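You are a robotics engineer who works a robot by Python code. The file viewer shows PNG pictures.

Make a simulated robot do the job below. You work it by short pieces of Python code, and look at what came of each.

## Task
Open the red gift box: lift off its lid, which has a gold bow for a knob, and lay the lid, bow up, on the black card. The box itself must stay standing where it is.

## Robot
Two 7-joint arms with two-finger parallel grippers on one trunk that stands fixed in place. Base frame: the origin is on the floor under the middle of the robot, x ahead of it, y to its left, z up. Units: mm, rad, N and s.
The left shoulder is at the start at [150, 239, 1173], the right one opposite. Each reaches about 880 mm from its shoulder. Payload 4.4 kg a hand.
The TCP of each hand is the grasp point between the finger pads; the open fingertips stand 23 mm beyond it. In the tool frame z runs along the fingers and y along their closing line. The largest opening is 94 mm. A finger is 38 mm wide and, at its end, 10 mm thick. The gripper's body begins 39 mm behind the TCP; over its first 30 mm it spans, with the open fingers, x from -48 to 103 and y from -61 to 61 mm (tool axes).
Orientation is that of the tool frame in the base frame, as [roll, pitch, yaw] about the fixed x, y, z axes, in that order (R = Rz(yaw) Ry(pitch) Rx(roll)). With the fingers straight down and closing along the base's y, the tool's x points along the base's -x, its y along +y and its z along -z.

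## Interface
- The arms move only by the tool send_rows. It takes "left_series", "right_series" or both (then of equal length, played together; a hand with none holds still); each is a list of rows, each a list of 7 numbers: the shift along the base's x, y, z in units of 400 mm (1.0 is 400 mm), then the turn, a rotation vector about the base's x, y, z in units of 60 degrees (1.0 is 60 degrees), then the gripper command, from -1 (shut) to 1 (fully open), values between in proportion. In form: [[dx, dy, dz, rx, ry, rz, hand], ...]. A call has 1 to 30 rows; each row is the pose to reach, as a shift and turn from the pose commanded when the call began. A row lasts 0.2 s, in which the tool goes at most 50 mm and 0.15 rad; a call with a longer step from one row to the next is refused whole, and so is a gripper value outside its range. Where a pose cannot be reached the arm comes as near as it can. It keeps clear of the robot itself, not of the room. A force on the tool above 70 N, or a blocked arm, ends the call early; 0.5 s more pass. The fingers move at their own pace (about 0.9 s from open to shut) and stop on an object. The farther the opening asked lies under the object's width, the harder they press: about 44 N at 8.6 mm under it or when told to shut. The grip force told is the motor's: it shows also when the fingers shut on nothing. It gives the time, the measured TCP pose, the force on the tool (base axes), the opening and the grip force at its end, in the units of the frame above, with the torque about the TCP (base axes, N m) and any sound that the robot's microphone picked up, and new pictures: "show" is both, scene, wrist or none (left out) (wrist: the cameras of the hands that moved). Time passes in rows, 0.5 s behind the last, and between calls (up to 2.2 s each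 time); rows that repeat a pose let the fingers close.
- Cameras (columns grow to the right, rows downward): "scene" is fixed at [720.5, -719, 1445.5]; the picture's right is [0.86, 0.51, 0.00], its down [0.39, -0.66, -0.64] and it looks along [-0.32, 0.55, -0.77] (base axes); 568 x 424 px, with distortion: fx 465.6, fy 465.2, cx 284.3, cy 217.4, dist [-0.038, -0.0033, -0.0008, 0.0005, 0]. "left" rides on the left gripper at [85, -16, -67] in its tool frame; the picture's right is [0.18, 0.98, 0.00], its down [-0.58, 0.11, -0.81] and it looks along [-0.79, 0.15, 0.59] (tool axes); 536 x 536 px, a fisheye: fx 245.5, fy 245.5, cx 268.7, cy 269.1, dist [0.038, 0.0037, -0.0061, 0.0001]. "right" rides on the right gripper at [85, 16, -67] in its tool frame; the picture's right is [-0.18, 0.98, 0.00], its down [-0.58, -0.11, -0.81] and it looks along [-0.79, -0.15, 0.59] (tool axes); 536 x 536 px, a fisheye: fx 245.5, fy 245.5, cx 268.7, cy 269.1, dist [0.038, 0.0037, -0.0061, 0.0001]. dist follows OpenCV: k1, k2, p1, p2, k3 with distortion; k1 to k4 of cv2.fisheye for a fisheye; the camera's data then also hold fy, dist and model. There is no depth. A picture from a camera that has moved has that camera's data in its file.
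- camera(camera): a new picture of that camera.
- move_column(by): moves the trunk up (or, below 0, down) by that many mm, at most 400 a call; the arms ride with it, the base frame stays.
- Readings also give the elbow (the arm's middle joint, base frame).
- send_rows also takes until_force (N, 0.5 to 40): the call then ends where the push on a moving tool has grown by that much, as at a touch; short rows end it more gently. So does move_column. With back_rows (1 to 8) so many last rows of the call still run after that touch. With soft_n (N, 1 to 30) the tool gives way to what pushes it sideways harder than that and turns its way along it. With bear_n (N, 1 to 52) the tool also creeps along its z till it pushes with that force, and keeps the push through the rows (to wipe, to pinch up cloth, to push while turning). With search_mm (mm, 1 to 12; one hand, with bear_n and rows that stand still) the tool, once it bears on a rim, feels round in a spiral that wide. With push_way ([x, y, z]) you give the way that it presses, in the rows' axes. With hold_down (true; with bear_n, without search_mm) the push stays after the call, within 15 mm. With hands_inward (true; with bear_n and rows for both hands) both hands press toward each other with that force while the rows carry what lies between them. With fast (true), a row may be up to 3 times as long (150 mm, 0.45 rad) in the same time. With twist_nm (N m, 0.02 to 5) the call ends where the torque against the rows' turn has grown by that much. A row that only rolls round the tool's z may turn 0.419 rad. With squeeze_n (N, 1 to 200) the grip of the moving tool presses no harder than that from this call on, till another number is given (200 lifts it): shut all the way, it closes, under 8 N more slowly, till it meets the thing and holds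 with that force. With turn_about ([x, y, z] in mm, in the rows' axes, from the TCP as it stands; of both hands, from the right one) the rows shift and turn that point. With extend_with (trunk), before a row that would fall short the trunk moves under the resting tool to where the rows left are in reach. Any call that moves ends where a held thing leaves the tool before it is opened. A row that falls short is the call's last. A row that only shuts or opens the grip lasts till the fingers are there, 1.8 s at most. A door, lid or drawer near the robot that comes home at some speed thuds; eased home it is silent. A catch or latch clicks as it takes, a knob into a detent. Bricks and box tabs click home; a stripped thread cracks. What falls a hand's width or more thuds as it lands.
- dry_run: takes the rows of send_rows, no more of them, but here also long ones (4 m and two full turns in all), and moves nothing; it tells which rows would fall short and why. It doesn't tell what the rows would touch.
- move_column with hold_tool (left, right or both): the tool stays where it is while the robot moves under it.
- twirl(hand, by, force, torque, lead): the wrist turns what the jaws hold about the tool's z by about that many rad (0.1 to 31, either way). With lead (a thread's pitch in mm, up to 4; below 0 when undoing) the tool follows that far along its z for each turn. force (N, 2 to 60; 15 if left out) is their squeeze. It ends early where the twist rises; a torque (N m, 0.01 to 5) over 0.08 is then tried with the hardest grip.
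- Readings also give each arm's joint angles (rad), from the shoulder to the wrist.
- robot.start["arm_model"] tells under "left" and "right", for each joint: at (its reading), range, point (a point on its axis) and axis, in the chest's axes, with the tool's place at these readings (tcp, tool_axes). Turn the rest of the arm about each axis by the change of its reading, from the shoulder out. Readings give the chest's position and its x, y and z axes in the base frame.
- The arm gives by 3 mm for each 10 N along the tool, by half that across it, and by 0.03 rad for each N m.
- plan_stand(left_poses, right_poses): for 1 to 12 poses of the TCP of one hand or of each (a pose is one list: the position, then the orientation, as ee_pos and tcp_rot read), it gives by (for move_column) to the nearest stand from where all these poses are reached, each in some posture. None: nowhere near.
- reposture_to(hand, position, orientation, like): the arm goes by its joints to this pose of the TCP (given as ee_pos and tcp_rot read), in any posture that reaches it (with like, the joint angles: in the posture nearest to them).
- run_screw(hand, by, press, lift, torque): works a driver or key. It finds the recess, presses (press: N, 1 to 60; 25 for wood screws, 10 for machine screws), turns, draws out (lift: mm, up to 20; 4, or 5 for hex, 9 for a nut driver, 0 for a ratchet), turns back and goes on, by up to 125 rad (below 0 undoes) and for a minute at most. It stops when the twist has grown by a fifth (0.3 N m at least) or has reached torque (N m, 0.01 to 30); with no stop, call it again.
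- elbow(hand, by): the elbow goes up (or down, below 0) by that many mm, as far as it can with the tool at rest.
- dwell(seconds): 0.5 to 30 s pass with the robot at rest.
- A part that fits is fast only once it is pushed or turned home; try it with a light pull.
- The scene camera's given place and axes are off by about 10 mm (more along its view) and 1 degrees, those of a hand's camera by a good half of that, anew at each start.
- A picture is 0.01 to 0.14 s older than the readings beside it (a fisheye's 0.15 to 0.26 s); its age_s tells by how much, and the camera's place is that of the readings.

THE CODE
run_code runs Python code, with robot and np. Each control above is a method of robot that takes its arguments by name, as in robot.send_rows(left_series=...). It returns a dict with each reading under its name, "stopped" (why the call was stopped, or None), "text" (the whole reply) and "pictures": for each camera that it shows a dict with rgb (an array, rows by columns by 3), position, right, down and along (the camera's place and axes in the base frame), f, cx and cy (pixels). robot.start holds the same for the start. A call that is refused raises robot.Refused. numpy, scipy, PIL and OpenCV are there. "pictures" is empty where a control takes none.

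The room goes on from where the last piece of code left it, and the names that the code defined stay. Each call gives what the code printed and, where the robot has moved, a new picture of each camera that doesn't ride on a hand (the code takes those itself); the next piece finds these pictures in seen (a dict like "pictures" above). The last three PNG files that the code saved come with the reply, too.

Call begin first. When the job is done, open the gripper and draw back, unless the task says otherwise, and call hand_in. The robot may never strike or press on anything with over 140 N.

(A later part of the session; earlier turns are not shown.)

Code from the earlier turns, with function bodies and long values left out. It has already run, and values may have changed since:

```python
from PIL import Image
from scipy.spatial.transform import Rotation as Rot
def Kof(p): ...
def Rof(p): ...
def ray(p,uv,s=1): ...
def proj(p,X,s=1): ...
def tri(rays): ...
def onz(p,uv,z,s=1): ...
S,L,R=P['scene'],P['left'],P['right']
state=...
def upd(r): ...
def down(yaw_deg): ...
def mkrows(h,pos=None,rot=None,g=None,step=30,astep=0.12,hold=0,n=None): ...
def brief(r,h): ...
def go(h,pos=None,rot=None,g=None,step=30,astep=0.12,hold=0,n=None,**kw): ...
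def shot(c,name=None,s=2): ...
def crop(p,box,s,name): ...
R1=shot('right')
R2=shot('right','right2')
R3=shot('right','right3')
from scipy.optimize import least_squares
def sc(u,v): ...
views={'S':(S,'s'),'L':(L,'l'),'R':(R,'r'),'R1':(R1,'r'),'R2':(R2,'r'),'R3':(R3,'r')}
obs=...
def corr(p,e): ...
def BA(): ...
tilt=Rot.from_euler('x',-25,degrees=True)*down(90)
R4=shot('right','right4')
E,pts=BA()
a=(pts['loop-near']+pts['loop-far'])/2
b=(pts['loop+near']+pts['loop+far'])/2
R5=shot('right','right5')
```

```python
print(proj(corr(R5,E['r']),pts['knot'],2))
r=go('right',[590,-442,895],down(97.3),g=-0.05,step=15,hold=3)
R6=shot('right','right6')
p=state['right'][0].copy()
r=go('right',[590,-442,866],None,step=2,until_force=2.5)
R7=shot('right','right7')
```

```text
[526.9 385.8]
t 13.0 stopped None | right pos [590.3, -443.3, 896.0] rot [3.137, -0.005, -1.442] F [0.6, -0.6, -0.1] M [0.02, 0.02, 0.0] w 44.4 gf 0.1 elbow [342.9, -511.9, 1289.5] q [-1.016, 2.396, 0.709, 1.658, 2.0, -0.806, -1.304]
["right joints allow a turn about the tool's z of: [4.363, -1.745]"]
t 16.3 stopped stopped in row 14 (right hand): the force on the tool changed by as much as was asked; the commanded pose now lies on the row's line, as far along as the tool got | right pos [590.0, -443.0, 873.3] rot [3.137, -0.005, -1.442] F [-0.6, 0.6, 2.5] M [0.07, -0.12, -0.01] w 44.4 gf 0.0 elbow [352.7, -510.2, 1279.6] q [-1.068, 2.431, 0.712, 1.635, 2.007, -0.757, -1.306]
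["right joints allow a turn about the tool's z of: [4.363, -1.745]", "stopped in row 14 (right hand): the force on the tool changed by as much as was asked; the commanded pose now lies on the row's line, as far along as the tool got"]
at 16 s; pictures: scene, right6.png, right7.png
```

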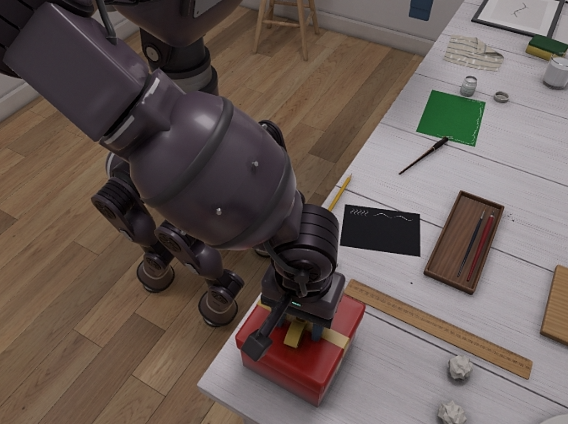

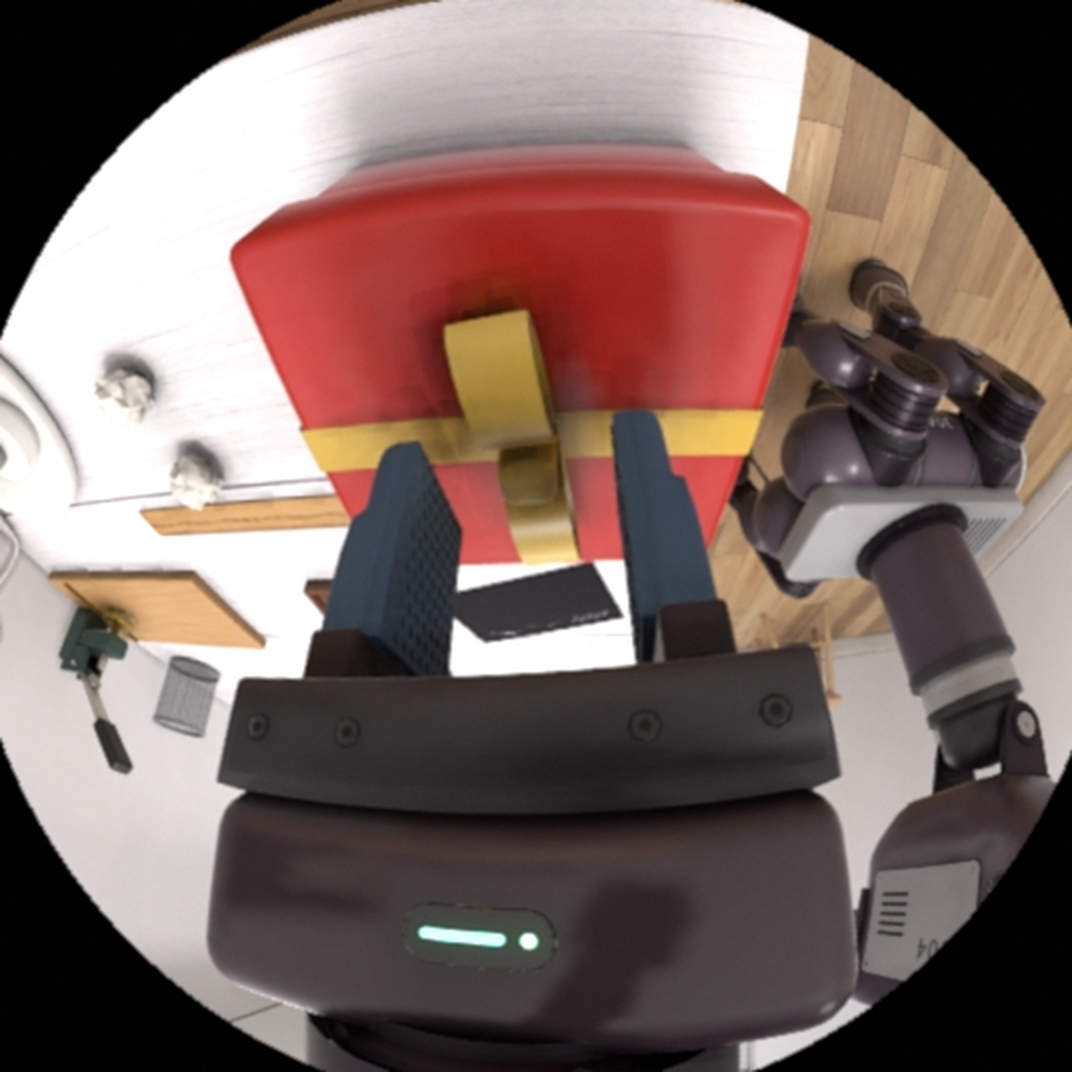

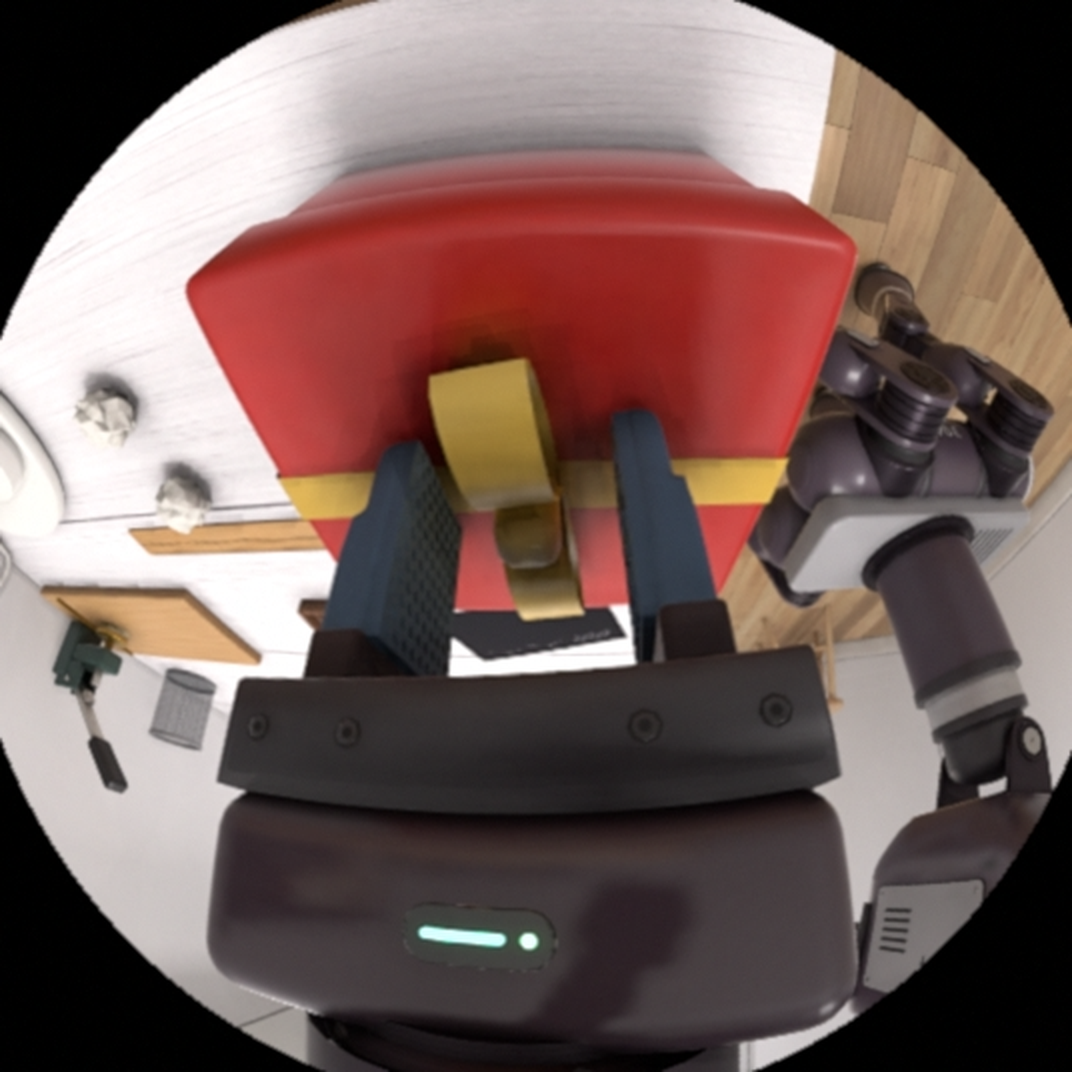

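```python
def rel(h,d,n=1,g=None,hold=0,**kw):
    return go(h,state[h][0]+np.array(d,float),None,g=g,n=n,hold=hold,**kw)
r=rel('right',[0,0.7,2],hold=1)
r=rel('right',[0,0,0],g=-1,hold=7,squeeze_n=20)
r=robot.dwell(seconds=1);brief(r,'right')
R8=shot('right','right8')
r=rel('right',[0,0,10],n=8,hold=3)
R9=shot('right','right9')
S9=robot.camera(camera='scene')['pictures']['scene']
Image.fromarray(np.hstack([S['rgb'][255:420,215:385],S9['rgb'][255:420,215:385]])).resize((340*4,165*4),Image.BICUBIC).save('cmp.png')
```

```text
t 16.8 stopped None | right pos [591.3, -442.1, 874.4] rot [3.137, -0.005, -1.442] F [0.6, -0.3, -0.1] M [0.0, -0.04, -0.02] w 44.4 gf 0.1 elbow [352.0, -507.2, 1279.3] q [-1.063, 2.431, 0.71, 1.639, 2.005, -0.761, -1.302]
["right joints allow a turn about the tool's z of: [4.363, -1.745]"]
t 20.1 stopped None | right pos [591.3, -442.4, 874.0] rot [3.137, -0.005, -1.442] F [0.7, 0.2, 0.6] M [0.0, -0.01, 0.0] w 17.7 gf 16.2 elbow [352.0, -507.2, 1279.3] q [-1.063, 2.431, 0.71, 1.637, 2.005, -0.761, -1.302]
["right joints allow a turn about the tool's z of: [4.363, -1.745]"]
t 21.1 stopped None | right pos [591.3, -442.4, 874.0] rot [3.137, -0.005, -1.442] F [0.2, -0.1, -0.6] M [0.0, 0.02, 0.0] w 17.7 gf 16.7 elbow [352.0, -507.2, 1279.3] q [-1.063, 2.431, 0.71, 1.637, 2.005, -0.761, -1.302]
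t 23.4 stopped None | right pos [590.7, -440.1, 885.3] rot [3.137, -0.005, -1.442] F [0.0, 0.3, -0.5] M [0.0, -0.01, 0.01] w 17.7 gf 16.7 elbow [344.9, -512.0, 1282.3] q [-1.038, 2.417, 0.71, 1.649, 2.002, -0.782, -1.299]
["right joints allow a turn about the tool's z of: [4.363, -1.745]"]
at 23 s; pictures: scene, right8.png, right9.png, cmp.png
```

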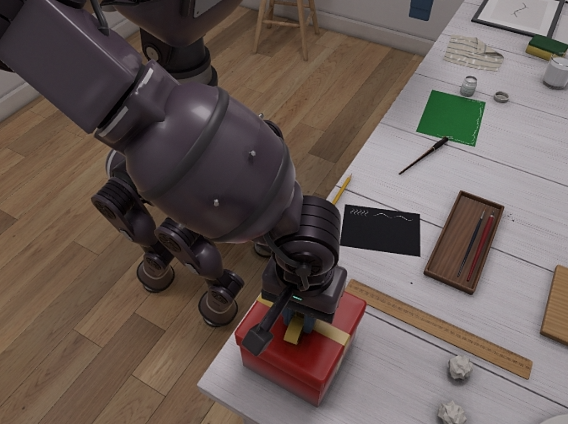

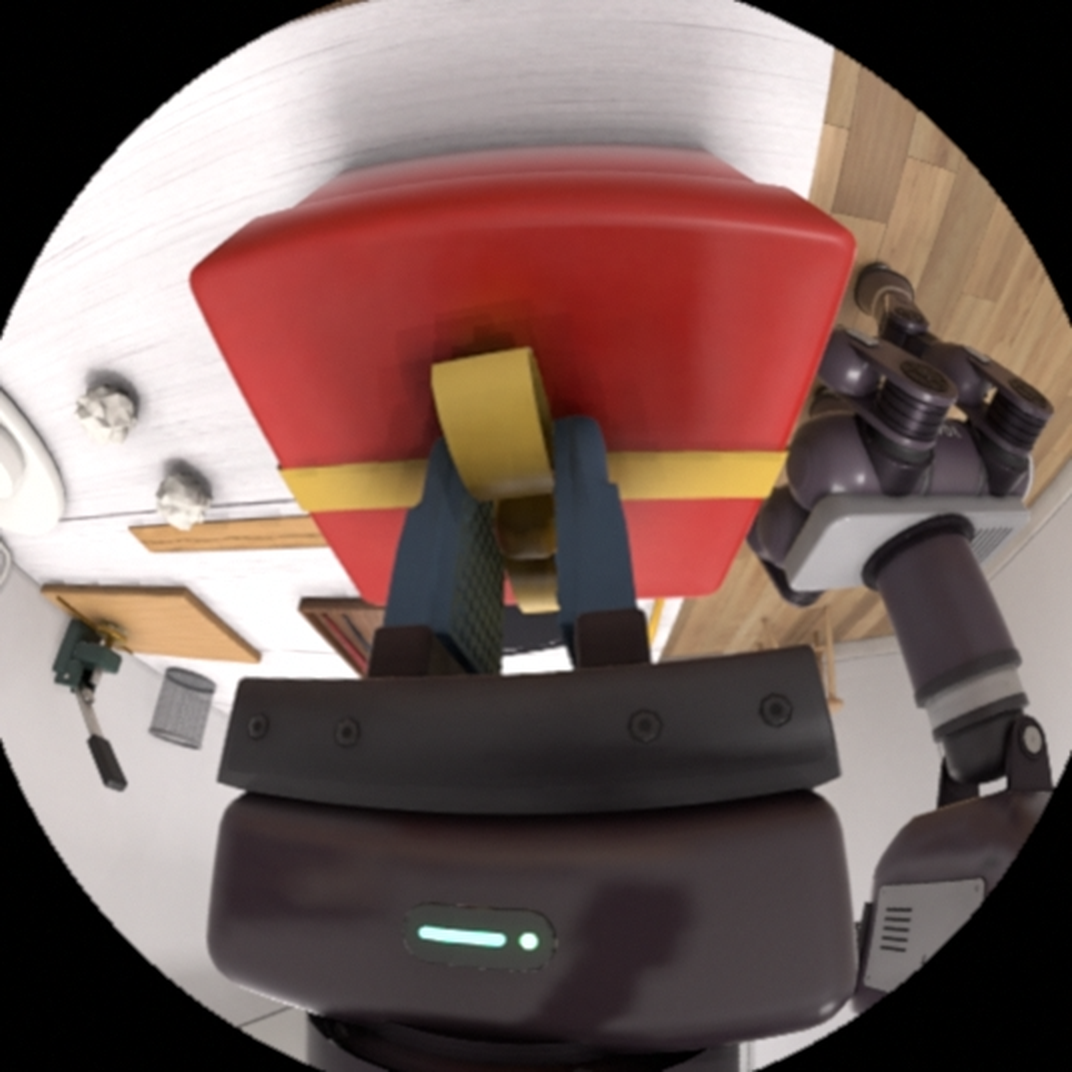

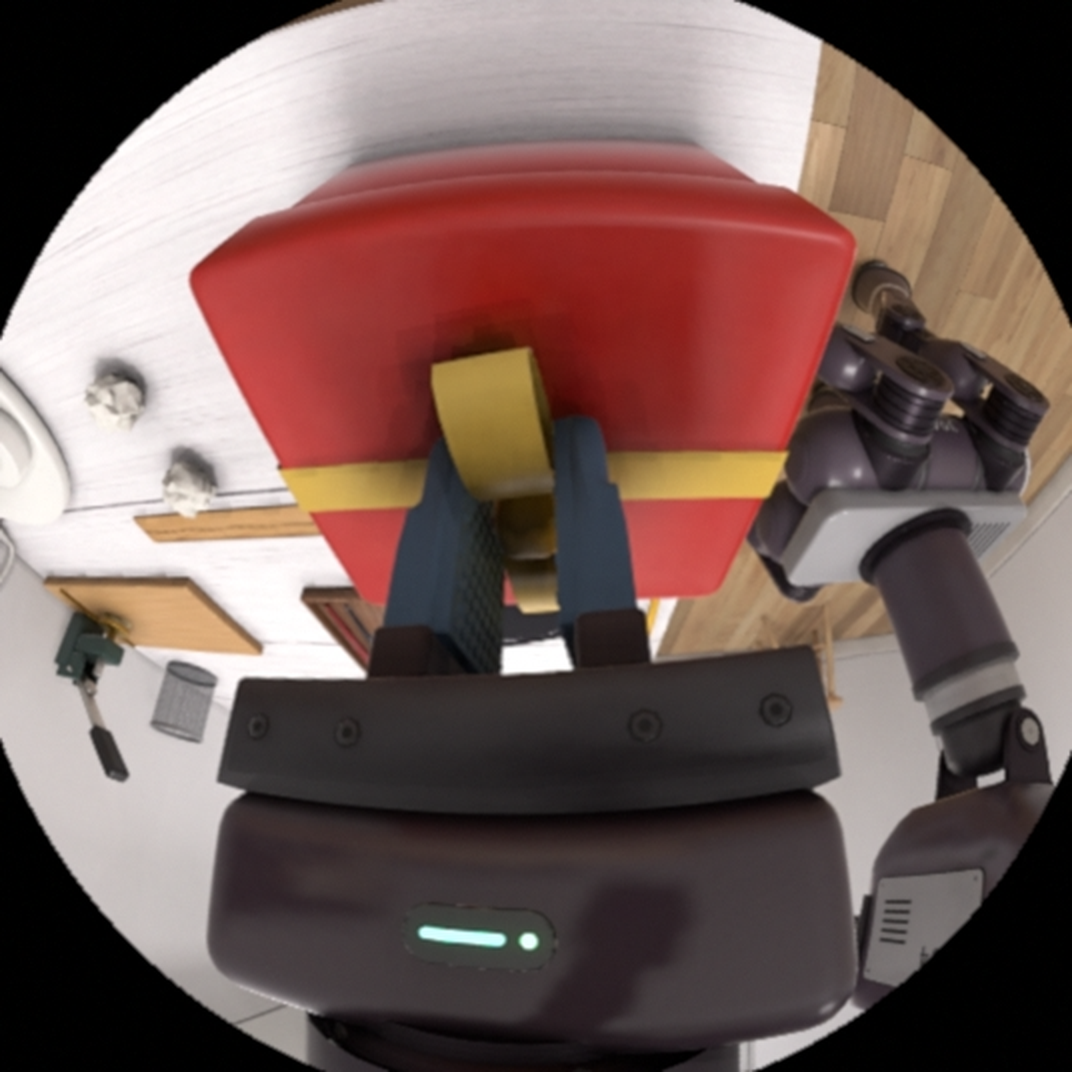

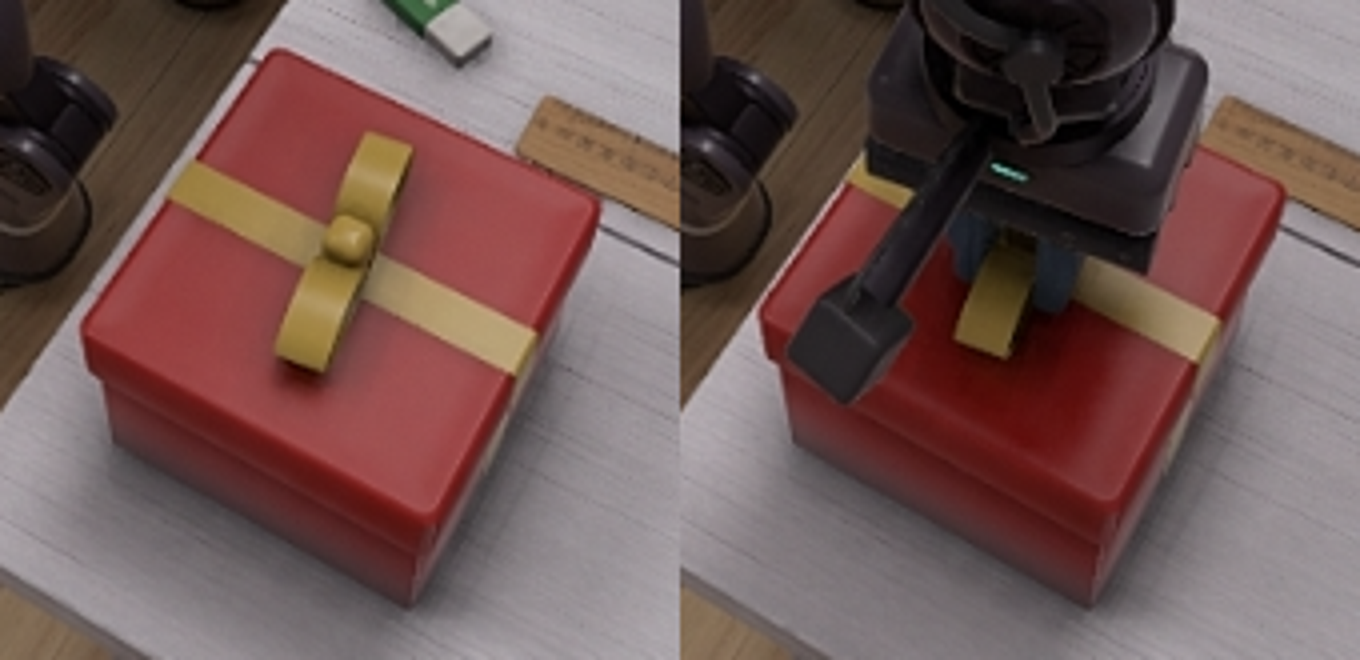

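```python
r=rel('right',[0,-1,30],n=15,hold=1)
r=rel('right',[0,0,40],n=8,hold=2)
R10=shot('right','right10')
S10=robot.camera(camera='scene')['pictures']['scene']
Image.fromarray(np.hstack([S['rgb'][235:420,215:385],S10['rgb'][235:420,215:385]])).resize((340*4,185*4),Image.BICUBIC).save('cmp.png')
Sc=corr(S,E['s'])
for n,uv,z in [('tray near -y',(848,545),765),('tray near +y',(921,382),765),('pencil a',(636,459),754),('pencil b',(701,349),754),('eraser',(632,486),760),('eraser2',(676,525),760),('ruler',(705,558),752),('pen tip',(799,348),752)]:
    print(n,onz(Sc,uv,z,2))
cc=np.mean([pts[k] for k in ['c1','c2','c3','c4']],0); u=pts['c2']-pts['c1']+pts['c3']-pts['c4']; ang=np.degrees(np.arctan2(u[1],u[0])); print(cc,ang)
```

```text
t 26.8 stopped None | right pos [590.2, -441.6, 915.2] rot [3.137, -0.005, -1.442] F [0.4, -0.1, -0.4] M [-0.01, -0.05, 0.02] w 17.7 gf 16.6 elbow [334.9, -518.6, 1296.1] q [-0.965, 2.372, 0.709, 1.677, 1.998, -0.852, -1.299]
["right joints allow a turn about the tool's z of: [4.363, -1.745]"]
t 28.9 stopped None | right pos [590.3, -442.9, 954.4] rot [3.137, -0.005, -1.442] F [0.6, 1.1, -0.3] M [0.0, -0.03, 0.0] w 17.7 gf 16.5 elbow [315.0, -526.3, 1309.8] q [-0.869, 2.318, 0.712, 1.705, 1.997, -0.951, -1.299]
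["right joints allow a turn about the tool's z of: [4.538, -1.745]"]
tray near -y [ 714.8 -214.5  765. ]
tray near +y [716.   11.9 765. ]
pencil a [ 504.4 -210.9  754. ]
pencil b [497.2 -43.4 754. ]
eraser [ 517.6 -245.8  760. ]
eraser2 [ 572.2 -265.6  760. ]
ruler [ 608.  -279.9  752. ]
pen tip [587.4  11.1 752. ]
[ 609.  -147.4  751.7] 19.319862210813717
at 29 s; pictures: scene, right10.png, cmp.png
```

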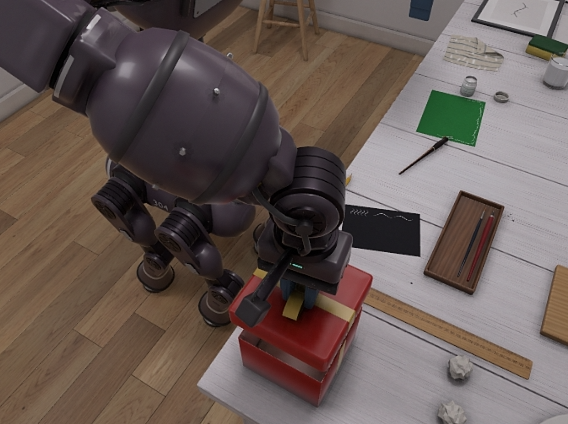

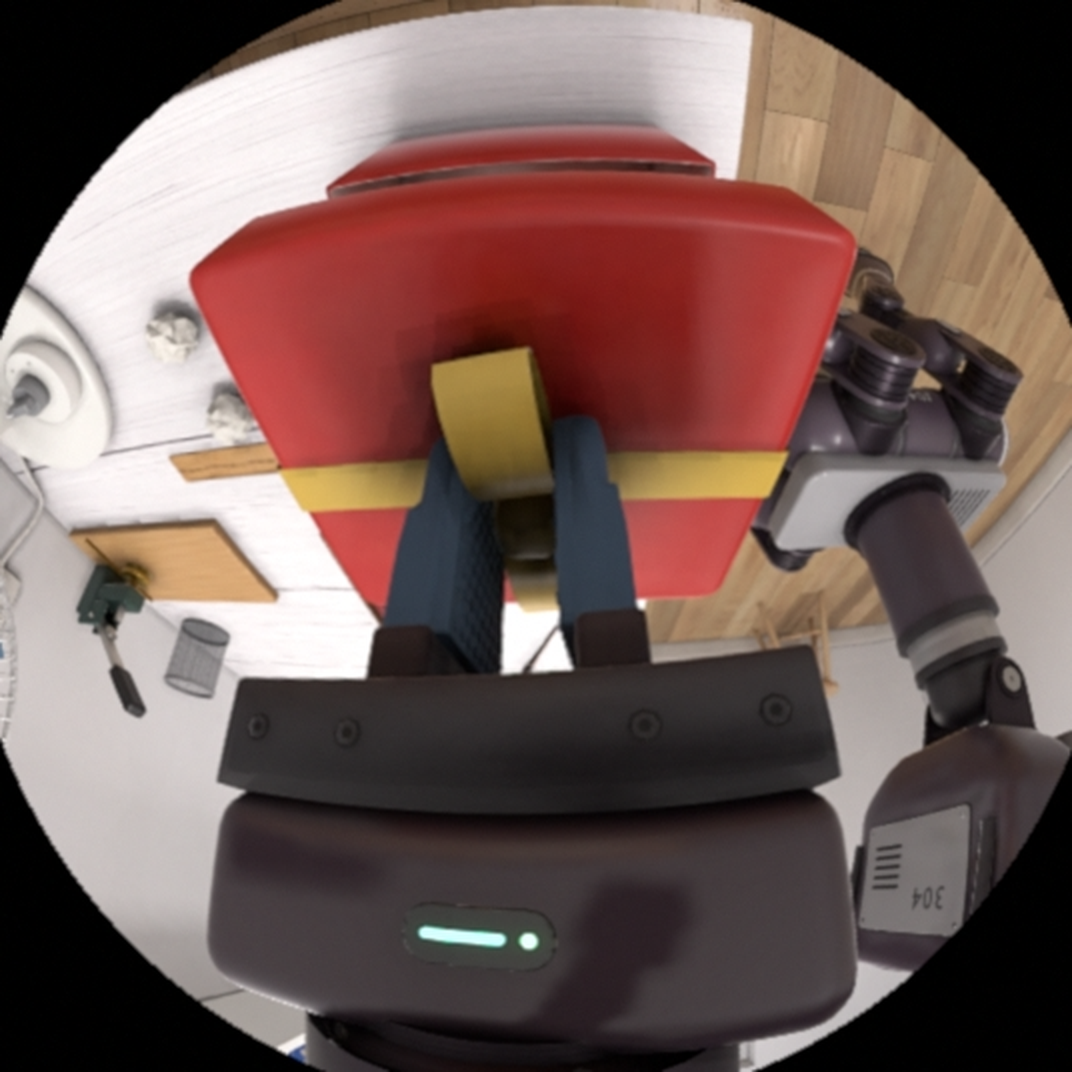

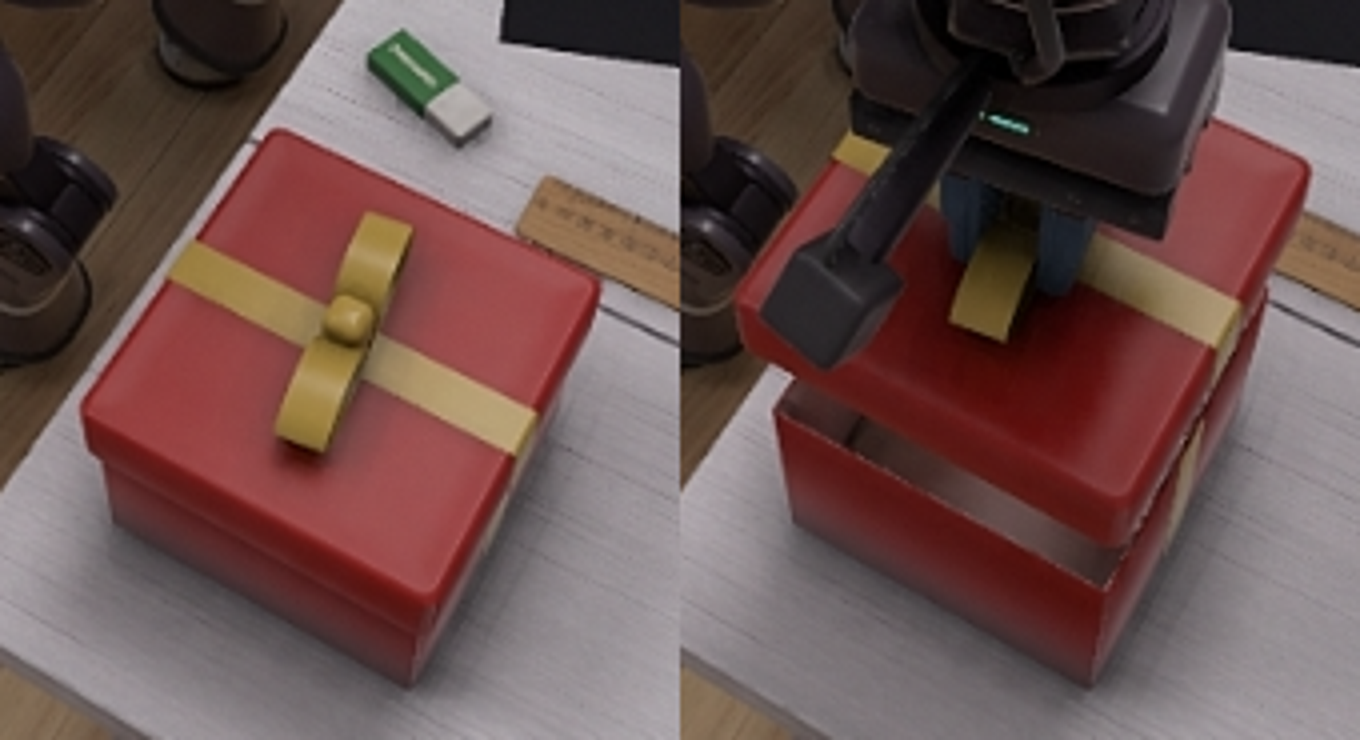

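```python
yaw=97.4+19.8
print(robot.dry_run(right_series=mkrows('right',[609.5,-147.4,955],down(yaw)))['text'])
r=go('right',[609.5,-147.4,955],down(yaw),step=15,hold=1)
print(robot.dry_run(right_series=mkrows('right',[609.5,-147.4,795],down(yaw)))['text'])
r=go('right',[609.5,-147.4,835],down(yaw),step=12,hold=2)
R11=shot('right','right11'); L11=shot('left','left11')
```

```text
right hand would fall short: row 7, 8, 9, 10 (row 7: joint 1, 2 at its end (1 is at the shoulder); short by 3.0 mm and 0.0 rad; another posture of the arm reaches the last pose; with extend_with the robot looks for a place from which the rows are in reach)
t 32.4 stopped None | right pos [601.8, -237.3, 956.1] rot [-3.137, 0.006, -1.199] F [0.3, -0.3, 0.0] M [0.04, 0.0, 0.0] w 17.7 gf 16.4 elbow [392.2, -470.9, 1272.7] q [-1.155, 2.562, 1.244, 1.808, 1.775, -1.091, -1.005]
['right hand out of reach, approached as far as the arm can: row 15 (row 15: joint 1, 2 at its end (1 is at the shoulder); short by 17.0 mm and 0.017 rad)', "right joints allow a turn about the tool's z of: [4.014, -1.92]"]
right hand would fall short: row 1, 2, 3, 4, 5, 6, 7 (row 1: joint 1, 2 at its end (1 is at the shoulder); short by 25.0 mm and 0.017 rad; another posture of the arm reaches the last pose; with extend_with the robot looks for a place from which the rows are in reach)
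t 32.9 stopped None | right pos [601.8, -238.0, 955.1] rot [-3.137, 0.004, -1.198] F [-0.5, 0.3, -0.5] M [0.0, 0.0, -0.02] w 17.7 gf 16.5 elbow [393.5, -469.3, 1273.1] q [-1.155, 2.564, 1.243, 1.808, 1.773, -1.089, -1.005]
['right hand out of reach, approached as far as the arm can: row 1 (row 1: joint 1, 2 at its end (1 is at the shoulder); short by 11.0 mm and 0.0 rad)', "right joints allow a turn about the tool's z of: [4.014, -1.92]"]
at 33 s; pictures: scene, right11.png, left11.png
```

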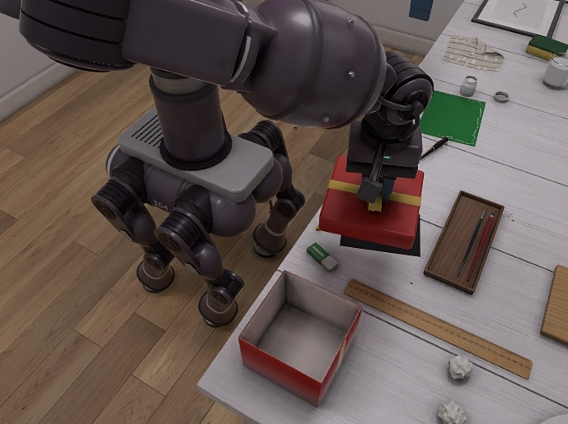

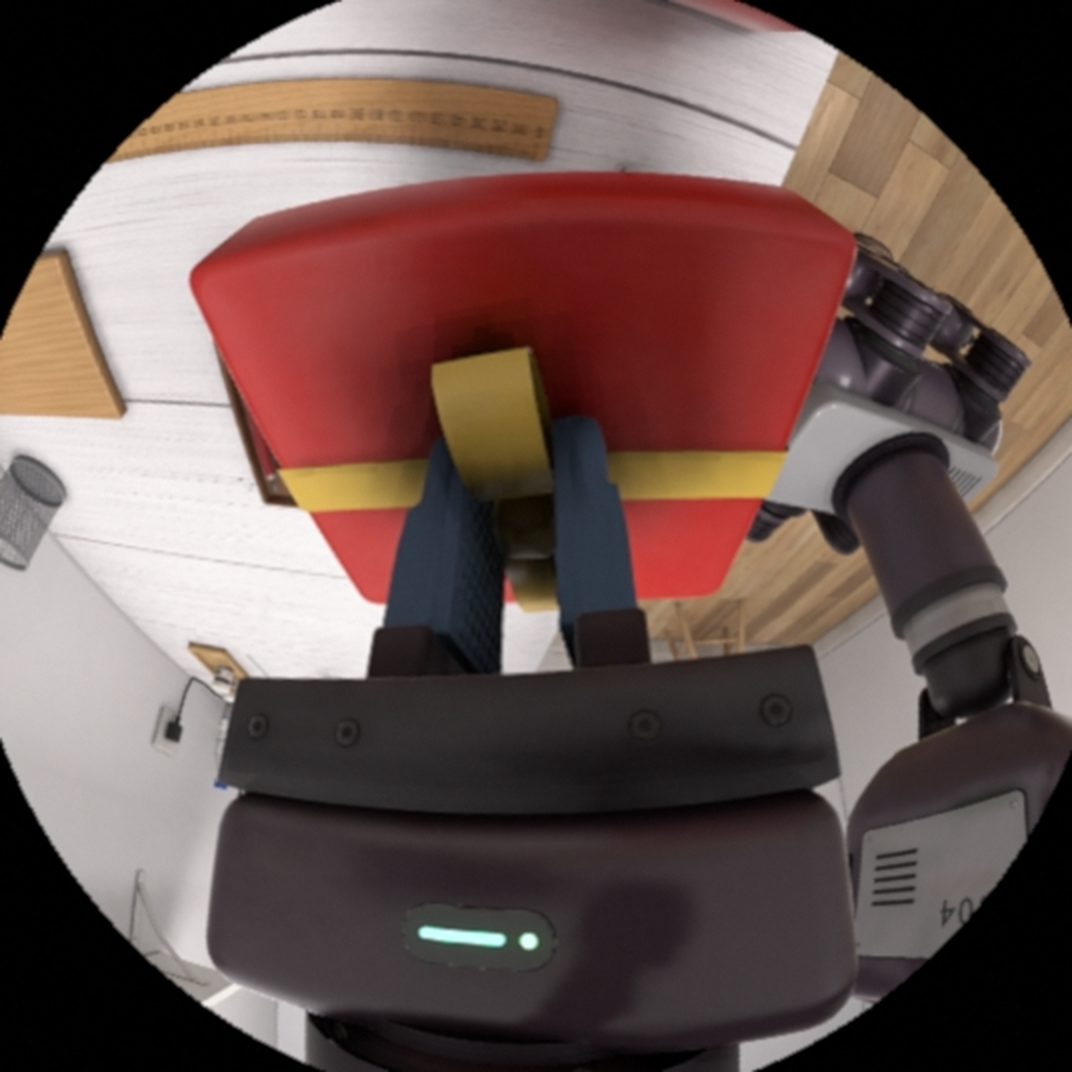

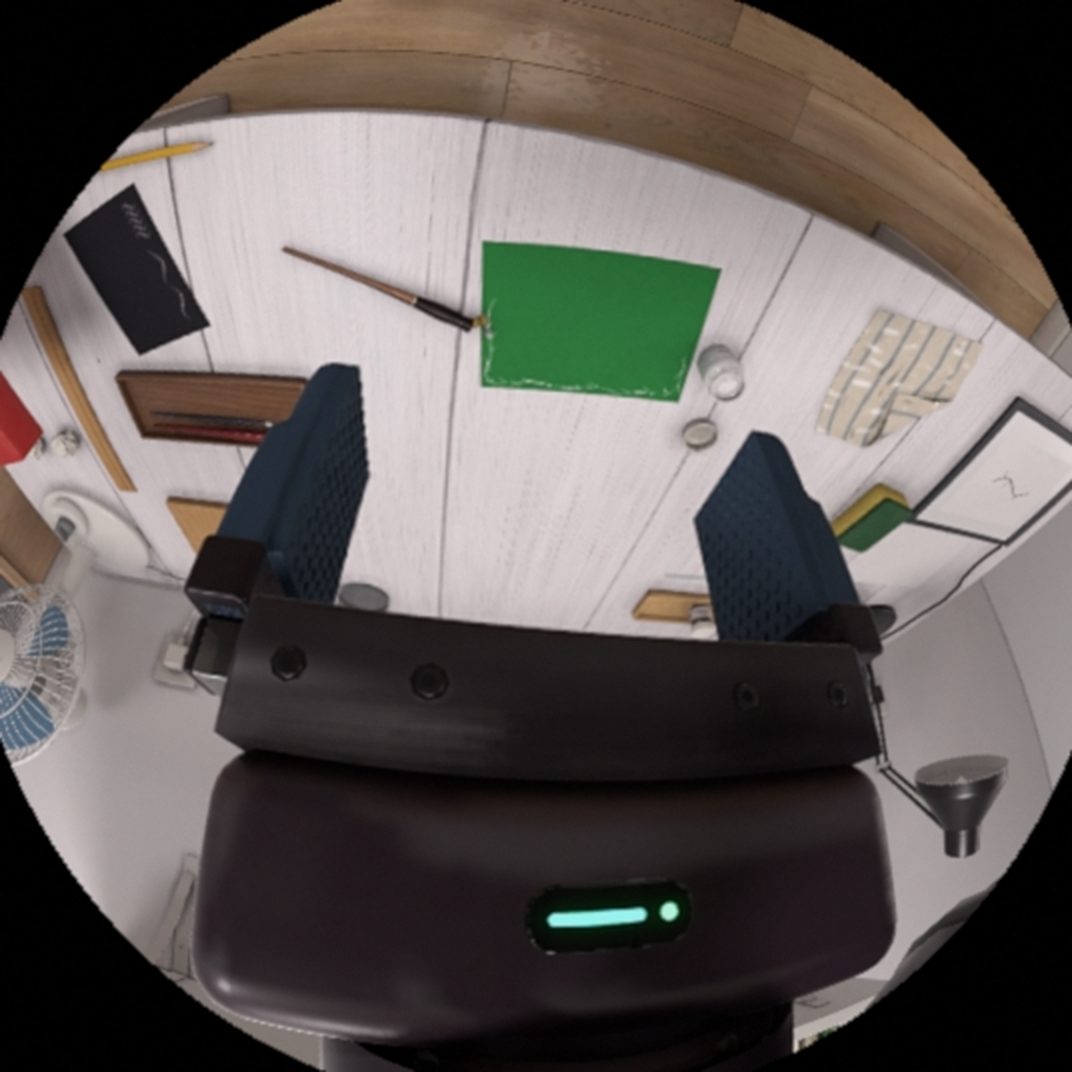

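```python
AM=robot.start['arm_model']['right']
r=robot.dwell(seconds=0.5); upd(r)
print(r['chest position'],r['chest axes'],r['trunk travel left (down, up)'])
Cp=np.array(r['chest position']);Cr=np.array(r['chest axes']).T
qnow=np.array(r['right_joint angles'])
rng=np.array(AM['range'])
def fk(q,Cp=Cp,Cr=Cr):
    Rm=np.eye(3);t=np.zeros(3);js=[]
    for i in range(7):
        a=np.array(AM['axis'][i]);a/=np.linalg.norm(a);p=np.array(AM['point'][i])
        js.append(Cp+Cr@(Rm@p+t))
        Ri=Rot.from_rotvec(a*(q[i]-AM['at'][i])).as_matrix()
        t=t+Rm@(p-Ri@p);Rm=Rm@Ri
    return Cp+Cr@(Rm@np.array(AM['tcp'])+t),Cr@Rm@np.array(AM['tool_axes']).T,np.array(js)
print(fk(qnow)[0],state['right'][0],fk(qnow)[2])
def ik(pos,rot,q0,w=0.0,Cp=Cp):
    def f(q):
        p,Rm,_=fk(q,Cp); return np.r_[p-pos,300*(Rot.from_matrix(Rm)*rot.inv()).as_rotvec(),w*(q-q0)]
    s=least_squares(f,np.clip(q0,rng[:,0]+.021,rng[:,1]-.021),bounds=(rng[:,0]+.02,rng[:,1]-.02)); return s.x,np.linalg.norm(s.fun[:6])
rs=np.random.RandomState(0)
for z in [955,805]:
    sols=[]
    for i in range(50):
        q,e=ik(np.array([609.5,-147.4,z]),down(yaw),rs.uniform(rng[:,0],rng[:,1]),w=0.01)
        if e<1: sols.append(q)
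    print(z)
    for q in sorted(sols,key=lambda q:q[0]): print(np.round(q,2).tolist(),fk(q)[2][3])
```

```text
[107.1, -0.3, 1166.4] [[0.9562, 0.0, -0.2928], [0.0, 1.0, 0.0], [0.2928, 0.0, 0.9562]] [-173.0, 215.0]
[ 603.3 -237.4  955.9] [ 601.6 -238.   955.2] [[ 126.2 -171.1 1160.5]
 [ 110.8 -241.2 1178.3]
 [ 189.1 -315.2 1210. ]
 [ 394.5 -469.5 1271.1]
 [ 479.3 -406.3 1225.9]
 [ 602.7 -237.9 1118. ]
 [ 602.9 -237.7 1062.9]]
955
[1.1, 0.73, -0.6, 1.89, 1.14, -1.99, -0.97] [ 430.5 -416.   989.5]
[1.1, 0.73, -0.6, 1.89, 1.14, -1.99, -0.97] [ 430.5 -416.   989.5]
[1.1, 0.73, -0.6, 1.89, 1.14, -1.99, -0.97] [ 430.5 -416.   989.5]
[1.1, 0.73, -0.6, 1.89, -2.01, 1.99, 2.17] [ 430.6 -415.9  989.6]
[1.1, 0.74, -0.6, 1.89, 1.14, -1.98, -0.97] [ 430.8 -416.6  990.5]
[1.14, 0.79, -0.67, 1.89, 1.19, -1.92, -0.94] [ 434.9 -427.1 1008.9]
[1.25, 0.89, -0.83, 1.9, -1.84, 1.78, 2.25] [ 443.7 -445.5 1053.7]
[1.27, 0.91, -0.87, 1.9, -1.82, 1.75, 2.26] [ 445.4 -448.3 1063.3]
[1.28, 0.91, -0.88, 1.9, 1.32, -1.74, -0.88] [ 445.7 -449.  1065.6]
[1.36, 0.97, -1.0, 1.9, 1.38, -1.65, -0.86] [ 450.5 -455.1 1095.8]
[1.58, 1.05, -1.3, 1.91, 1.51, -1.44, -0.83] [ 459.1 -456.6 1164.1]
[1.9, 1.06, -1.72, 1.91, -1.48, 1.18, 2.3] [ 466.1 -435.  1247.6]
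[1.95, 1.05, -1.79, 1.91, 1.69, -1.13, -0.84] [ 466.7 -428.8 1261.5]
[2.02, 1.04, -1.88, 1.91, -1.41, 1.07, 2.29] [ 467.5 -419.6 1278.5]
[2.09, 1.02, -1.97, 1.91, 1.77, -1.01, -0.87] [ 467.8 -409.3 1295.2]
[2.1, 1.01, -1.99, 1.91, -1.37, 1.0, 2.27] [ 467.9 -407.5 1297.6]
[2.29, 0.91, -2.27, 1.9, -1.19, 0.8, 2.2] [ 466.9 -362.3 1349.1]
805
[0.75, 0.36, -0.35, 1.73, 0.52, -1.99, -1.41] [ 337.4 -329.9  852.5]
[0.77, -0.37, 0.39, 1.73, -0.52, -1.99, -2.28] [287.5 -86.8 852.4]
[0.77, -0.37, 0.39, 1.73, -0.52, -1.99, -2.28] [287.5 -86.8 852.4]
[0.77, -0.37, 0.39, 1.73, 2.62, 1.99, 0.86] [287.6 -86.7 852.5]
[0.77, -0.38, 0.4, 1.73, 2.61, 1.98, 0.85] [287.6 -84.4 853.7]
[0.77, -0.38, 0.4, 1.73, 2.61, 1.98, 0.85] [287.6 -84.4 853.7]
[0.77, -0.38, 0.4, 1.73, 2.61, 1.98, 0.85] [287.6 -84.4 853.7]
[0.86, 0.58, -0.59, 1.74, 0.8, -1.82, -1.18] [ 370.6 -390.6  901.7]
[0.97, 0.71, -0.79, 1.74, 0.96, -1.68, -1.07] [ 395.4 -419.7  945.9]
[1.01, 0.75, -0.86, 1.75, 1.01, -1.63, -1.03] [ 403.9 -427.   962.4]
[1.03, 0.77, -0.89, 1.75, -2.12, 1.61, 2.12] [ 407.7 -429.6  969.6]
[1.03, 0.77, -0.89, 1.75, -2.11, 1.61, 2.13] [ 407.9 -429.7  969.9]
[1.03, 0.77, -0.89, 1.75, -2.11, 1.61, 2.13] [ 408.2 -429.9  970.6]
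[1.07, 0.8, -0.96, 1.75, -2.08, 1.56, 2.15] [ 415.2 -434.2  984.8]
[1.11, 0.82, -1.02, 1.75, -2.04, 1.52, 2.17] [ 421.7 -437.4  998.3]
[1.11, 0.82, -1.02, 1.75, 1.1, -1.52, -0.97] [ 421.7 -437.5  998.4]
[1.15, 0.84, -1.08, 1.75, 1.13, -1.48, -0.95] [ 428.  -439.8 1012. ]
[1.18, 0.86, -1.11, 1.75, 1.15, -1.46, -0.94] [ 431.3 -440.6 1019.2]
[1.21, 0.87, -1.16, 1.75, 1.17, -1.43, -0.92] [ 435.8 -441.4 1029. ]
[1.24, 0.88, -1.2, 1.75, -1.95, 1.4, 2.23] [ 440.3 -441.6 1038.9]
[1.38, 0.91, -1.39, 1.76, 1.28, -1.27, -0.86] [ 457.1 -438.5 1078.5]
[1.46, 0.92, -1.52, 1.76, 1.33, -1.19, -0.84] [ 466.9 -433.1 1103. ]
[1.53, 0.92, -1.61, 1.76, 1.37, -1.13, -0.83] [ 473.8 -427.3 1120.8]
[1.82, 0.86, -2.01, 1.75, -1.6, 0.85, 2.35] [ 499.7 -383.6 1196.1]
[1.86, 0.84, -2.07, 1.75, -1.56, 0.8, 2.35] [ 502.7 -374.5 1206.6]
[2.02, 0.74, -2.31, 1.74, -1.4, 0.61, 2.33] [ 512.5 -328.  1246.9]
at 33 s; pictures: scene
```

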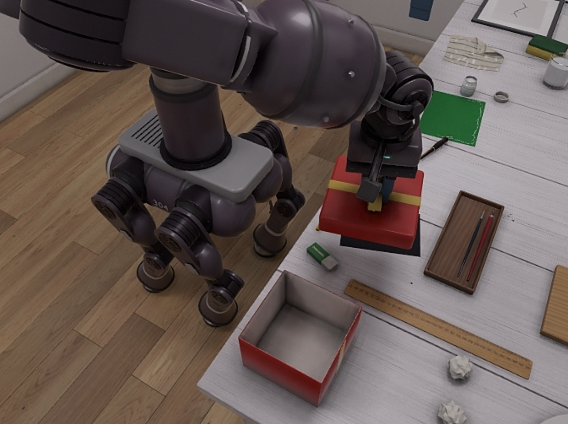

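```python
# fast FK
AX=[np.array(a)/np.linalg.norm(a) for a in AM['axis']];PT=[np.array(p) for p in AM['point']];AT=np.array(AM['at'])
def rod(a,t):
    K=np.array([[0,-a[2],a[1]],[a[2],0,-a[0]],[-a[1],a[0],0]]);return np.eye(3)+np.sin(t)*K+(1-np.cos(t))*K@K
TA=np.array(AM['tool_axes']).T;TP=np.array(AM['tcp'])
def fk(q,Cp=Cp,Cr=Cr):
    Rm=np.eye(3);t=np.zeros(3);js=[]
    for i in range(7):
        js.append(Cp+Cr@(Rm@PT[i]+t)); Ri=rod(AX[i],q[i]-AT[i]); t=t+Rm@(PT[i]-Ri@PT[i]);Rm=Rm@Ri
    return Cp+Cr@(Rm@TP+t),Cr@Rm@TA,np.array(js)
qA,e=ik(np.array([590,-260,1000.]),down(110),qnow,w=1);print(np.round(qA,2).tolist(),e)
qB,e=ik(np.array([590,-260,1000.]),down(110),np.array([1.45,1.05,-1.1,1.95,1.45,-1.55,-.85]),w=1);print(np.round(qB,2).tolist(),e)
for s in np.linspace(0,1,9):
    p,Rm,js=fk(qA+(qB-qA)*s);print(p,round(np.degrees(np.arccos(-Rm[2,2]))),js[3])
N=10
def f(x):
    Q=np.vstack([qA,x.reshape(-1,7),qB]);res=list((np.diff(Q,axis=0)*60).ravel())
    for q in Q[1:-1]:
        p,Rm,js=fk(q); res+=list(Rm[:2,2]*600)+[(p[2]-1000)*1.0,(p[0]-560)*.08,(p[1]+330)*.08,max(0,-470-p[1])*1.0,(Rm[:,0]@down(100).as_matrix()[:,1])*60]
    return np.array(res)
x0=np.array([qA+(qB-qA)*s for s in np.linspace(0,1,N+1)[1:-1]]).ravel()
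s=least_squares(f,x0,bounds=(np.tile(rng[:,0]+.03,N-1),np.tile(rng[:,1]-.03,N-1)),max_nfev=60)
Q=np.vstack([qA,s.x.reshape(-1,7),qB])
for i,q in enumerate(Q):
    p,Rm,js=fk(q); m=fk((q+Q[min(i+1,N)])/2)
    print(np.round(q,2).tolist(),p,round(np.degrees(np.arccos(min(1,-Rm[2,2]))),1),round(np.degrees(np.arctan2(-Rm[1,0],-Rm[0,0]))),js[3],'mid',m[0],round(np.degrees(np.arccos(min(1,-m[1][2,2]))),1))
```

```text
[-1.09, 2.46, 1.26, 1.87, 1.81, -1.17, -1.02] 0.0005895332676280542
[1.39, 1.32, -1.04, 2.02, 1.56, -1.54, -0.9] 0.0013186525088452379
code13:15: RuntimeWarning: invalid value encountered in arccos
  p,Rm,js=fk(qA+(qB-qA)*s);print(p,round(np.degrees(np.arccos(-Rm[2,2]))),js[3])
Traceback (most recent call last):
  File "code13", line 15, in <module>
    p,Rm,js=fk(qA+(qB-qA)*s);print(p,round(np.degrees(np.arccos(-Rm[2,2]))),js[3])
                                     ~~~~~^^^^^^^^^^^^^^^^^^^^^^^^^^^^^^^^^
ValueError: cannot convert float NaN to integer
at 33 s; pictures: none, as the robot has not moved
```

```python
TA=Rot.from_matrix(TA).as_matrix();Cr=Rot.from_matrix(Cr).as_matrix()
def fk(q,Cp=Cp,Cr=Cr):
    Rm=np.eye(3);t=np.zeros(3);js=[]
    for i in range(7):
        js.append(Cp+Cr@(Rm@PT[i]+t)); Ri=rod(AX[i],q[i]-AT[i]); t=t+Rm@(PT[i]-Ri@PT[i]);Rm=Rm@Ri
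    return Cp+Cr@(Rm@TP+t),Cr@Rm@TA,np.array(js)
def tl(Rm): return round(float(np.degrees(np.arccos(np.clip(-Rm[2,2],-1,1)))),1)
for s in np.linspace(0,1,9):
    p,Rm,js=fk(qA+(qB-qA)*s);print(p,tl(Rm),js[3])
N=10
def f(x):
    Q=np.vstack([qA,x.reshape(-1,7),qB]);res=list((np.diff(Q,axis=0)*60).ravel())
    for q in Q[1:-1]:
        p,Rm,js=fk(q); res+=list(Rm[:2,2]*600)+[(p[2]-1000)*1.0,(p[0]-560)*.08,(p[1]+330)*.08,max(0,-470-p[1])*1.0,(Rm[:,0]@down(100).as_matrix()[:,1])*60]
    return np.array(res)
x0=np.array([qA+(qB-qA)*s for s in np.linspace(0,1,N+1)[1:-1]]).ravel()
s=least_squares(f,x0,bounds=(np.tile(rng[:,0]+.03,N-1),np.tile(rng[:,1]-.03,N-1)),max_nfev=60)
Q=np.vstack([qA,s.x.reshape(-1,7),qB])
for i,q in enumerate(Q):
    p,Rm,js=fk(q); m=fk((q+Q[min(i+1,N)])/2)
    print(np.round(q,2).tolist(),p,tl(Rm),round(np.degrees(np.arctan2(-Rm[1,0],-Rm[0,0]))),js[3],'mid',m[0],tl(m[1]))
Rc=lambda p:corr(p,E['r'])
print('fan hub',tri([ray(corr(L,E['l']),(72,686),2),ray(Rc(R3),(2,722),2)]))
print('fan base',onz(Rc(R4),(105,452),790,2))
print('cabinet top corner',tri([ray(Rc(R1),(226,430),2),ray(Rc(R2),(160,428),2),ray(Rc(R),(372,570),2)]))
```

```text
[ 590. -260. 1000.] 0.0 [ 366.6 -493.1 1289.2]
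[ 592.1 -352.8 1052.8] 9.4 [ 311.9 -519.4 1330.4]
[ 574.2 -430.7 1086.9] 13.6 [ 255.3 -548.4 1338.1]
[ 550.7 -482.1 1090.5] 13.0 [ 212.1 -576.3 1315.1]
[ 537.6 -498.1 1067.4] 9.3 [ 194.4 -598.  1270.9]
[ 542.4 -475.4 1033.2] 5.5 [ 208.1 -608.3 1220. ]
[ 560.4 -418.7 1005.3] 4.9 [ 251.  -602.6 1178.4]
[ 579.6 -341.   994.1] 4.4 [ 313.7 -578.8 1159.6]
[ 590. -260. 1000.] 0.0 [ 381.4 -537.2 1171.7]
[-1.09, 2.46, 1.26, 1.87, 1.81, -1.17, -1.02] [ 590. -260. 1000.] 0.0 110 [ 366.6 -493.1 1289.2] mid [ 576.9 -297.2 1001.4] 0.5
[-0.91, 2.31, 1.01, 1.95, 1.85, -1.1, -1.0] [ 560.2 -330.7 1000.3] 0.0 102 [ 315.6 -527.1 1310.6] mid [ 542.7 -351.7 1001.9] 0.4
[-0.7, 2.19, 0.77, 2.05, 1.84, -1.07, -1.02] [ 523.8 -368.5 1000.6] 0.0 100 [ 272.8 -549.  1320.1] mid [ 508.2 -384.4 1002.4] 0.4
[-0.46, 2.08, 0.52, 2.13, 1.81, -1.09, -1.04] [ 492.2 -395.1 1000.8] 0.0 99 [ 233.3 -569.3 1314.6] mid [ 482.  -405.8 1002.4] 0.3
[-0.2, 1.98, 0.29, 2.19, 1.76, -1.16, -1.05] [ 472.6 -411.1 1000.7] 0.0 99 [ 203.9 -587.2 1294.1] mid [ 469.8 -416.1 1001.6] 0.2
[0.08, 1.88, 0.06, 2.21, 1.71, -1.26, -1.05] [ 468.5 -416.3 1000.4] 0.0 99 [ 192.2 -600.6 1263.3] mid [ 473.1 -416.3 1000.6] 0.1
[0.37, 1.78, -0.17, 2.2, 1.67, -1.36, -1.03] [ 479.2 -412.1 1000.1] 0.0 99 [ 200.6 -607.7 1229.8] mid [ 489.9 -407.1  999.7] 0.2
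[0.64, 1.69, -0.39, 2.17, 1.63, -1.45, -1.0] [ 501.9 -398.5  999.9] 0.0 100 [ 227.2 -607.1 1200.6] mid [ 517.  -387.9  999. ] 0.3
[0.91, 1.59, -0.6, 2.12, 1.59, -1.51, -0.95] [ 532.8 -374.3  999.8] 0.0 100 [ 267.5 -597.4 1180.6] mid [ 549.8 -355.8  998.7] 0.4
[1.15, 1.48, -0.82, 2.05, 1.57, -1.54, -0.91] [ 566.5 -335.1  999.8] 0.0 102 [ 317.8 -576.9 1171.5] mid [ 579.5 -298.   998.4] 0.5
[1.39, 1.32, -1.04, 2.02, 1.56, -1.54, -0.9] [ 590. -260. 1000.] 0.0 110 [ 381.4 -537.2 1171.7] mid [ 590. -260. 1000.] 0.0
fan hub (array([ 944.4, -426.2, 1019.7]), array([1.5, 1.5]))
fan base [ 976.9 -433.6  790. ]
cabinet top corner (array([ 558. , -640.1,  851.7]), array([2.4, 0.9, 2. ]))
at 33 s; pictures: none, as the robot has not moved
```

```python
r=go('right',[590,-260,1000],down(110),step=12,hold=1)
def step_to(q):
    p,Rm,_=fk(q)
    yw=np.degrees(np.arctan2(-Rm[1,0],-Rm[0,0]))
    r=robot.reposture_to(hand='right',position=[float(v) for v in p],orientation=[float(v) for v in down(yw).as_euler('xyz')],like=[float(v) for v in q])
    upd(r);brief(r,'right');return r
for q in Q[1:3]:
    r=step_to(q)
    if r['stopped'] or np.abs(np.array(r['right_joint angles'])-q).max()>0.25 or r['right_gripper_width']<15: print('STRAY');break
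R12=shot('right','right12')
```

```text
t 35.1 stopped None | right pos [589.3, -259.0, 999.8] rot [3.138, 0.002, -1.223] F [-0.7, -0.5, 0.4] M [-0.03, -0.02, -0.02] w 17.7 gf 16.6 elbow [366.4, -480.6, 1303.1] q [-0.991, 2.484, 1.141, 1.866, 1.869, -1.121, -1.035]
["right joints allow a turn about the tool's z of: [4.014, -1.92]"]
t 36.3 stopped None | right pos [560.8, -331.6, 999.8] rot [3.141, 0.0, -1.36] F [-0.5, -0.6, -1.1] M [0.01, 0.01, 0.01] w 17.7 gf 16.5 elbow [314.9, -530.0, 1303.7] q [-0.915, 2.295, 1.03, 1.953, 1.845, -1.117, -1.007]
t 38.5 stopped None | right pos [524.3, -368.2, 998.9] rot [-3.141, -0.003, -1.397] F [0.0, -0.7, 0.3] M [0.0, 0.01, 0.0] w 17.7 gf 16.4 elbow [274.7, -550.1, 1322.0] q [-0.737, 2.203, 0.789, 2.042, 1.834, -1.07, -1.021]
at 39 s; pictures: scene, right12.png
```

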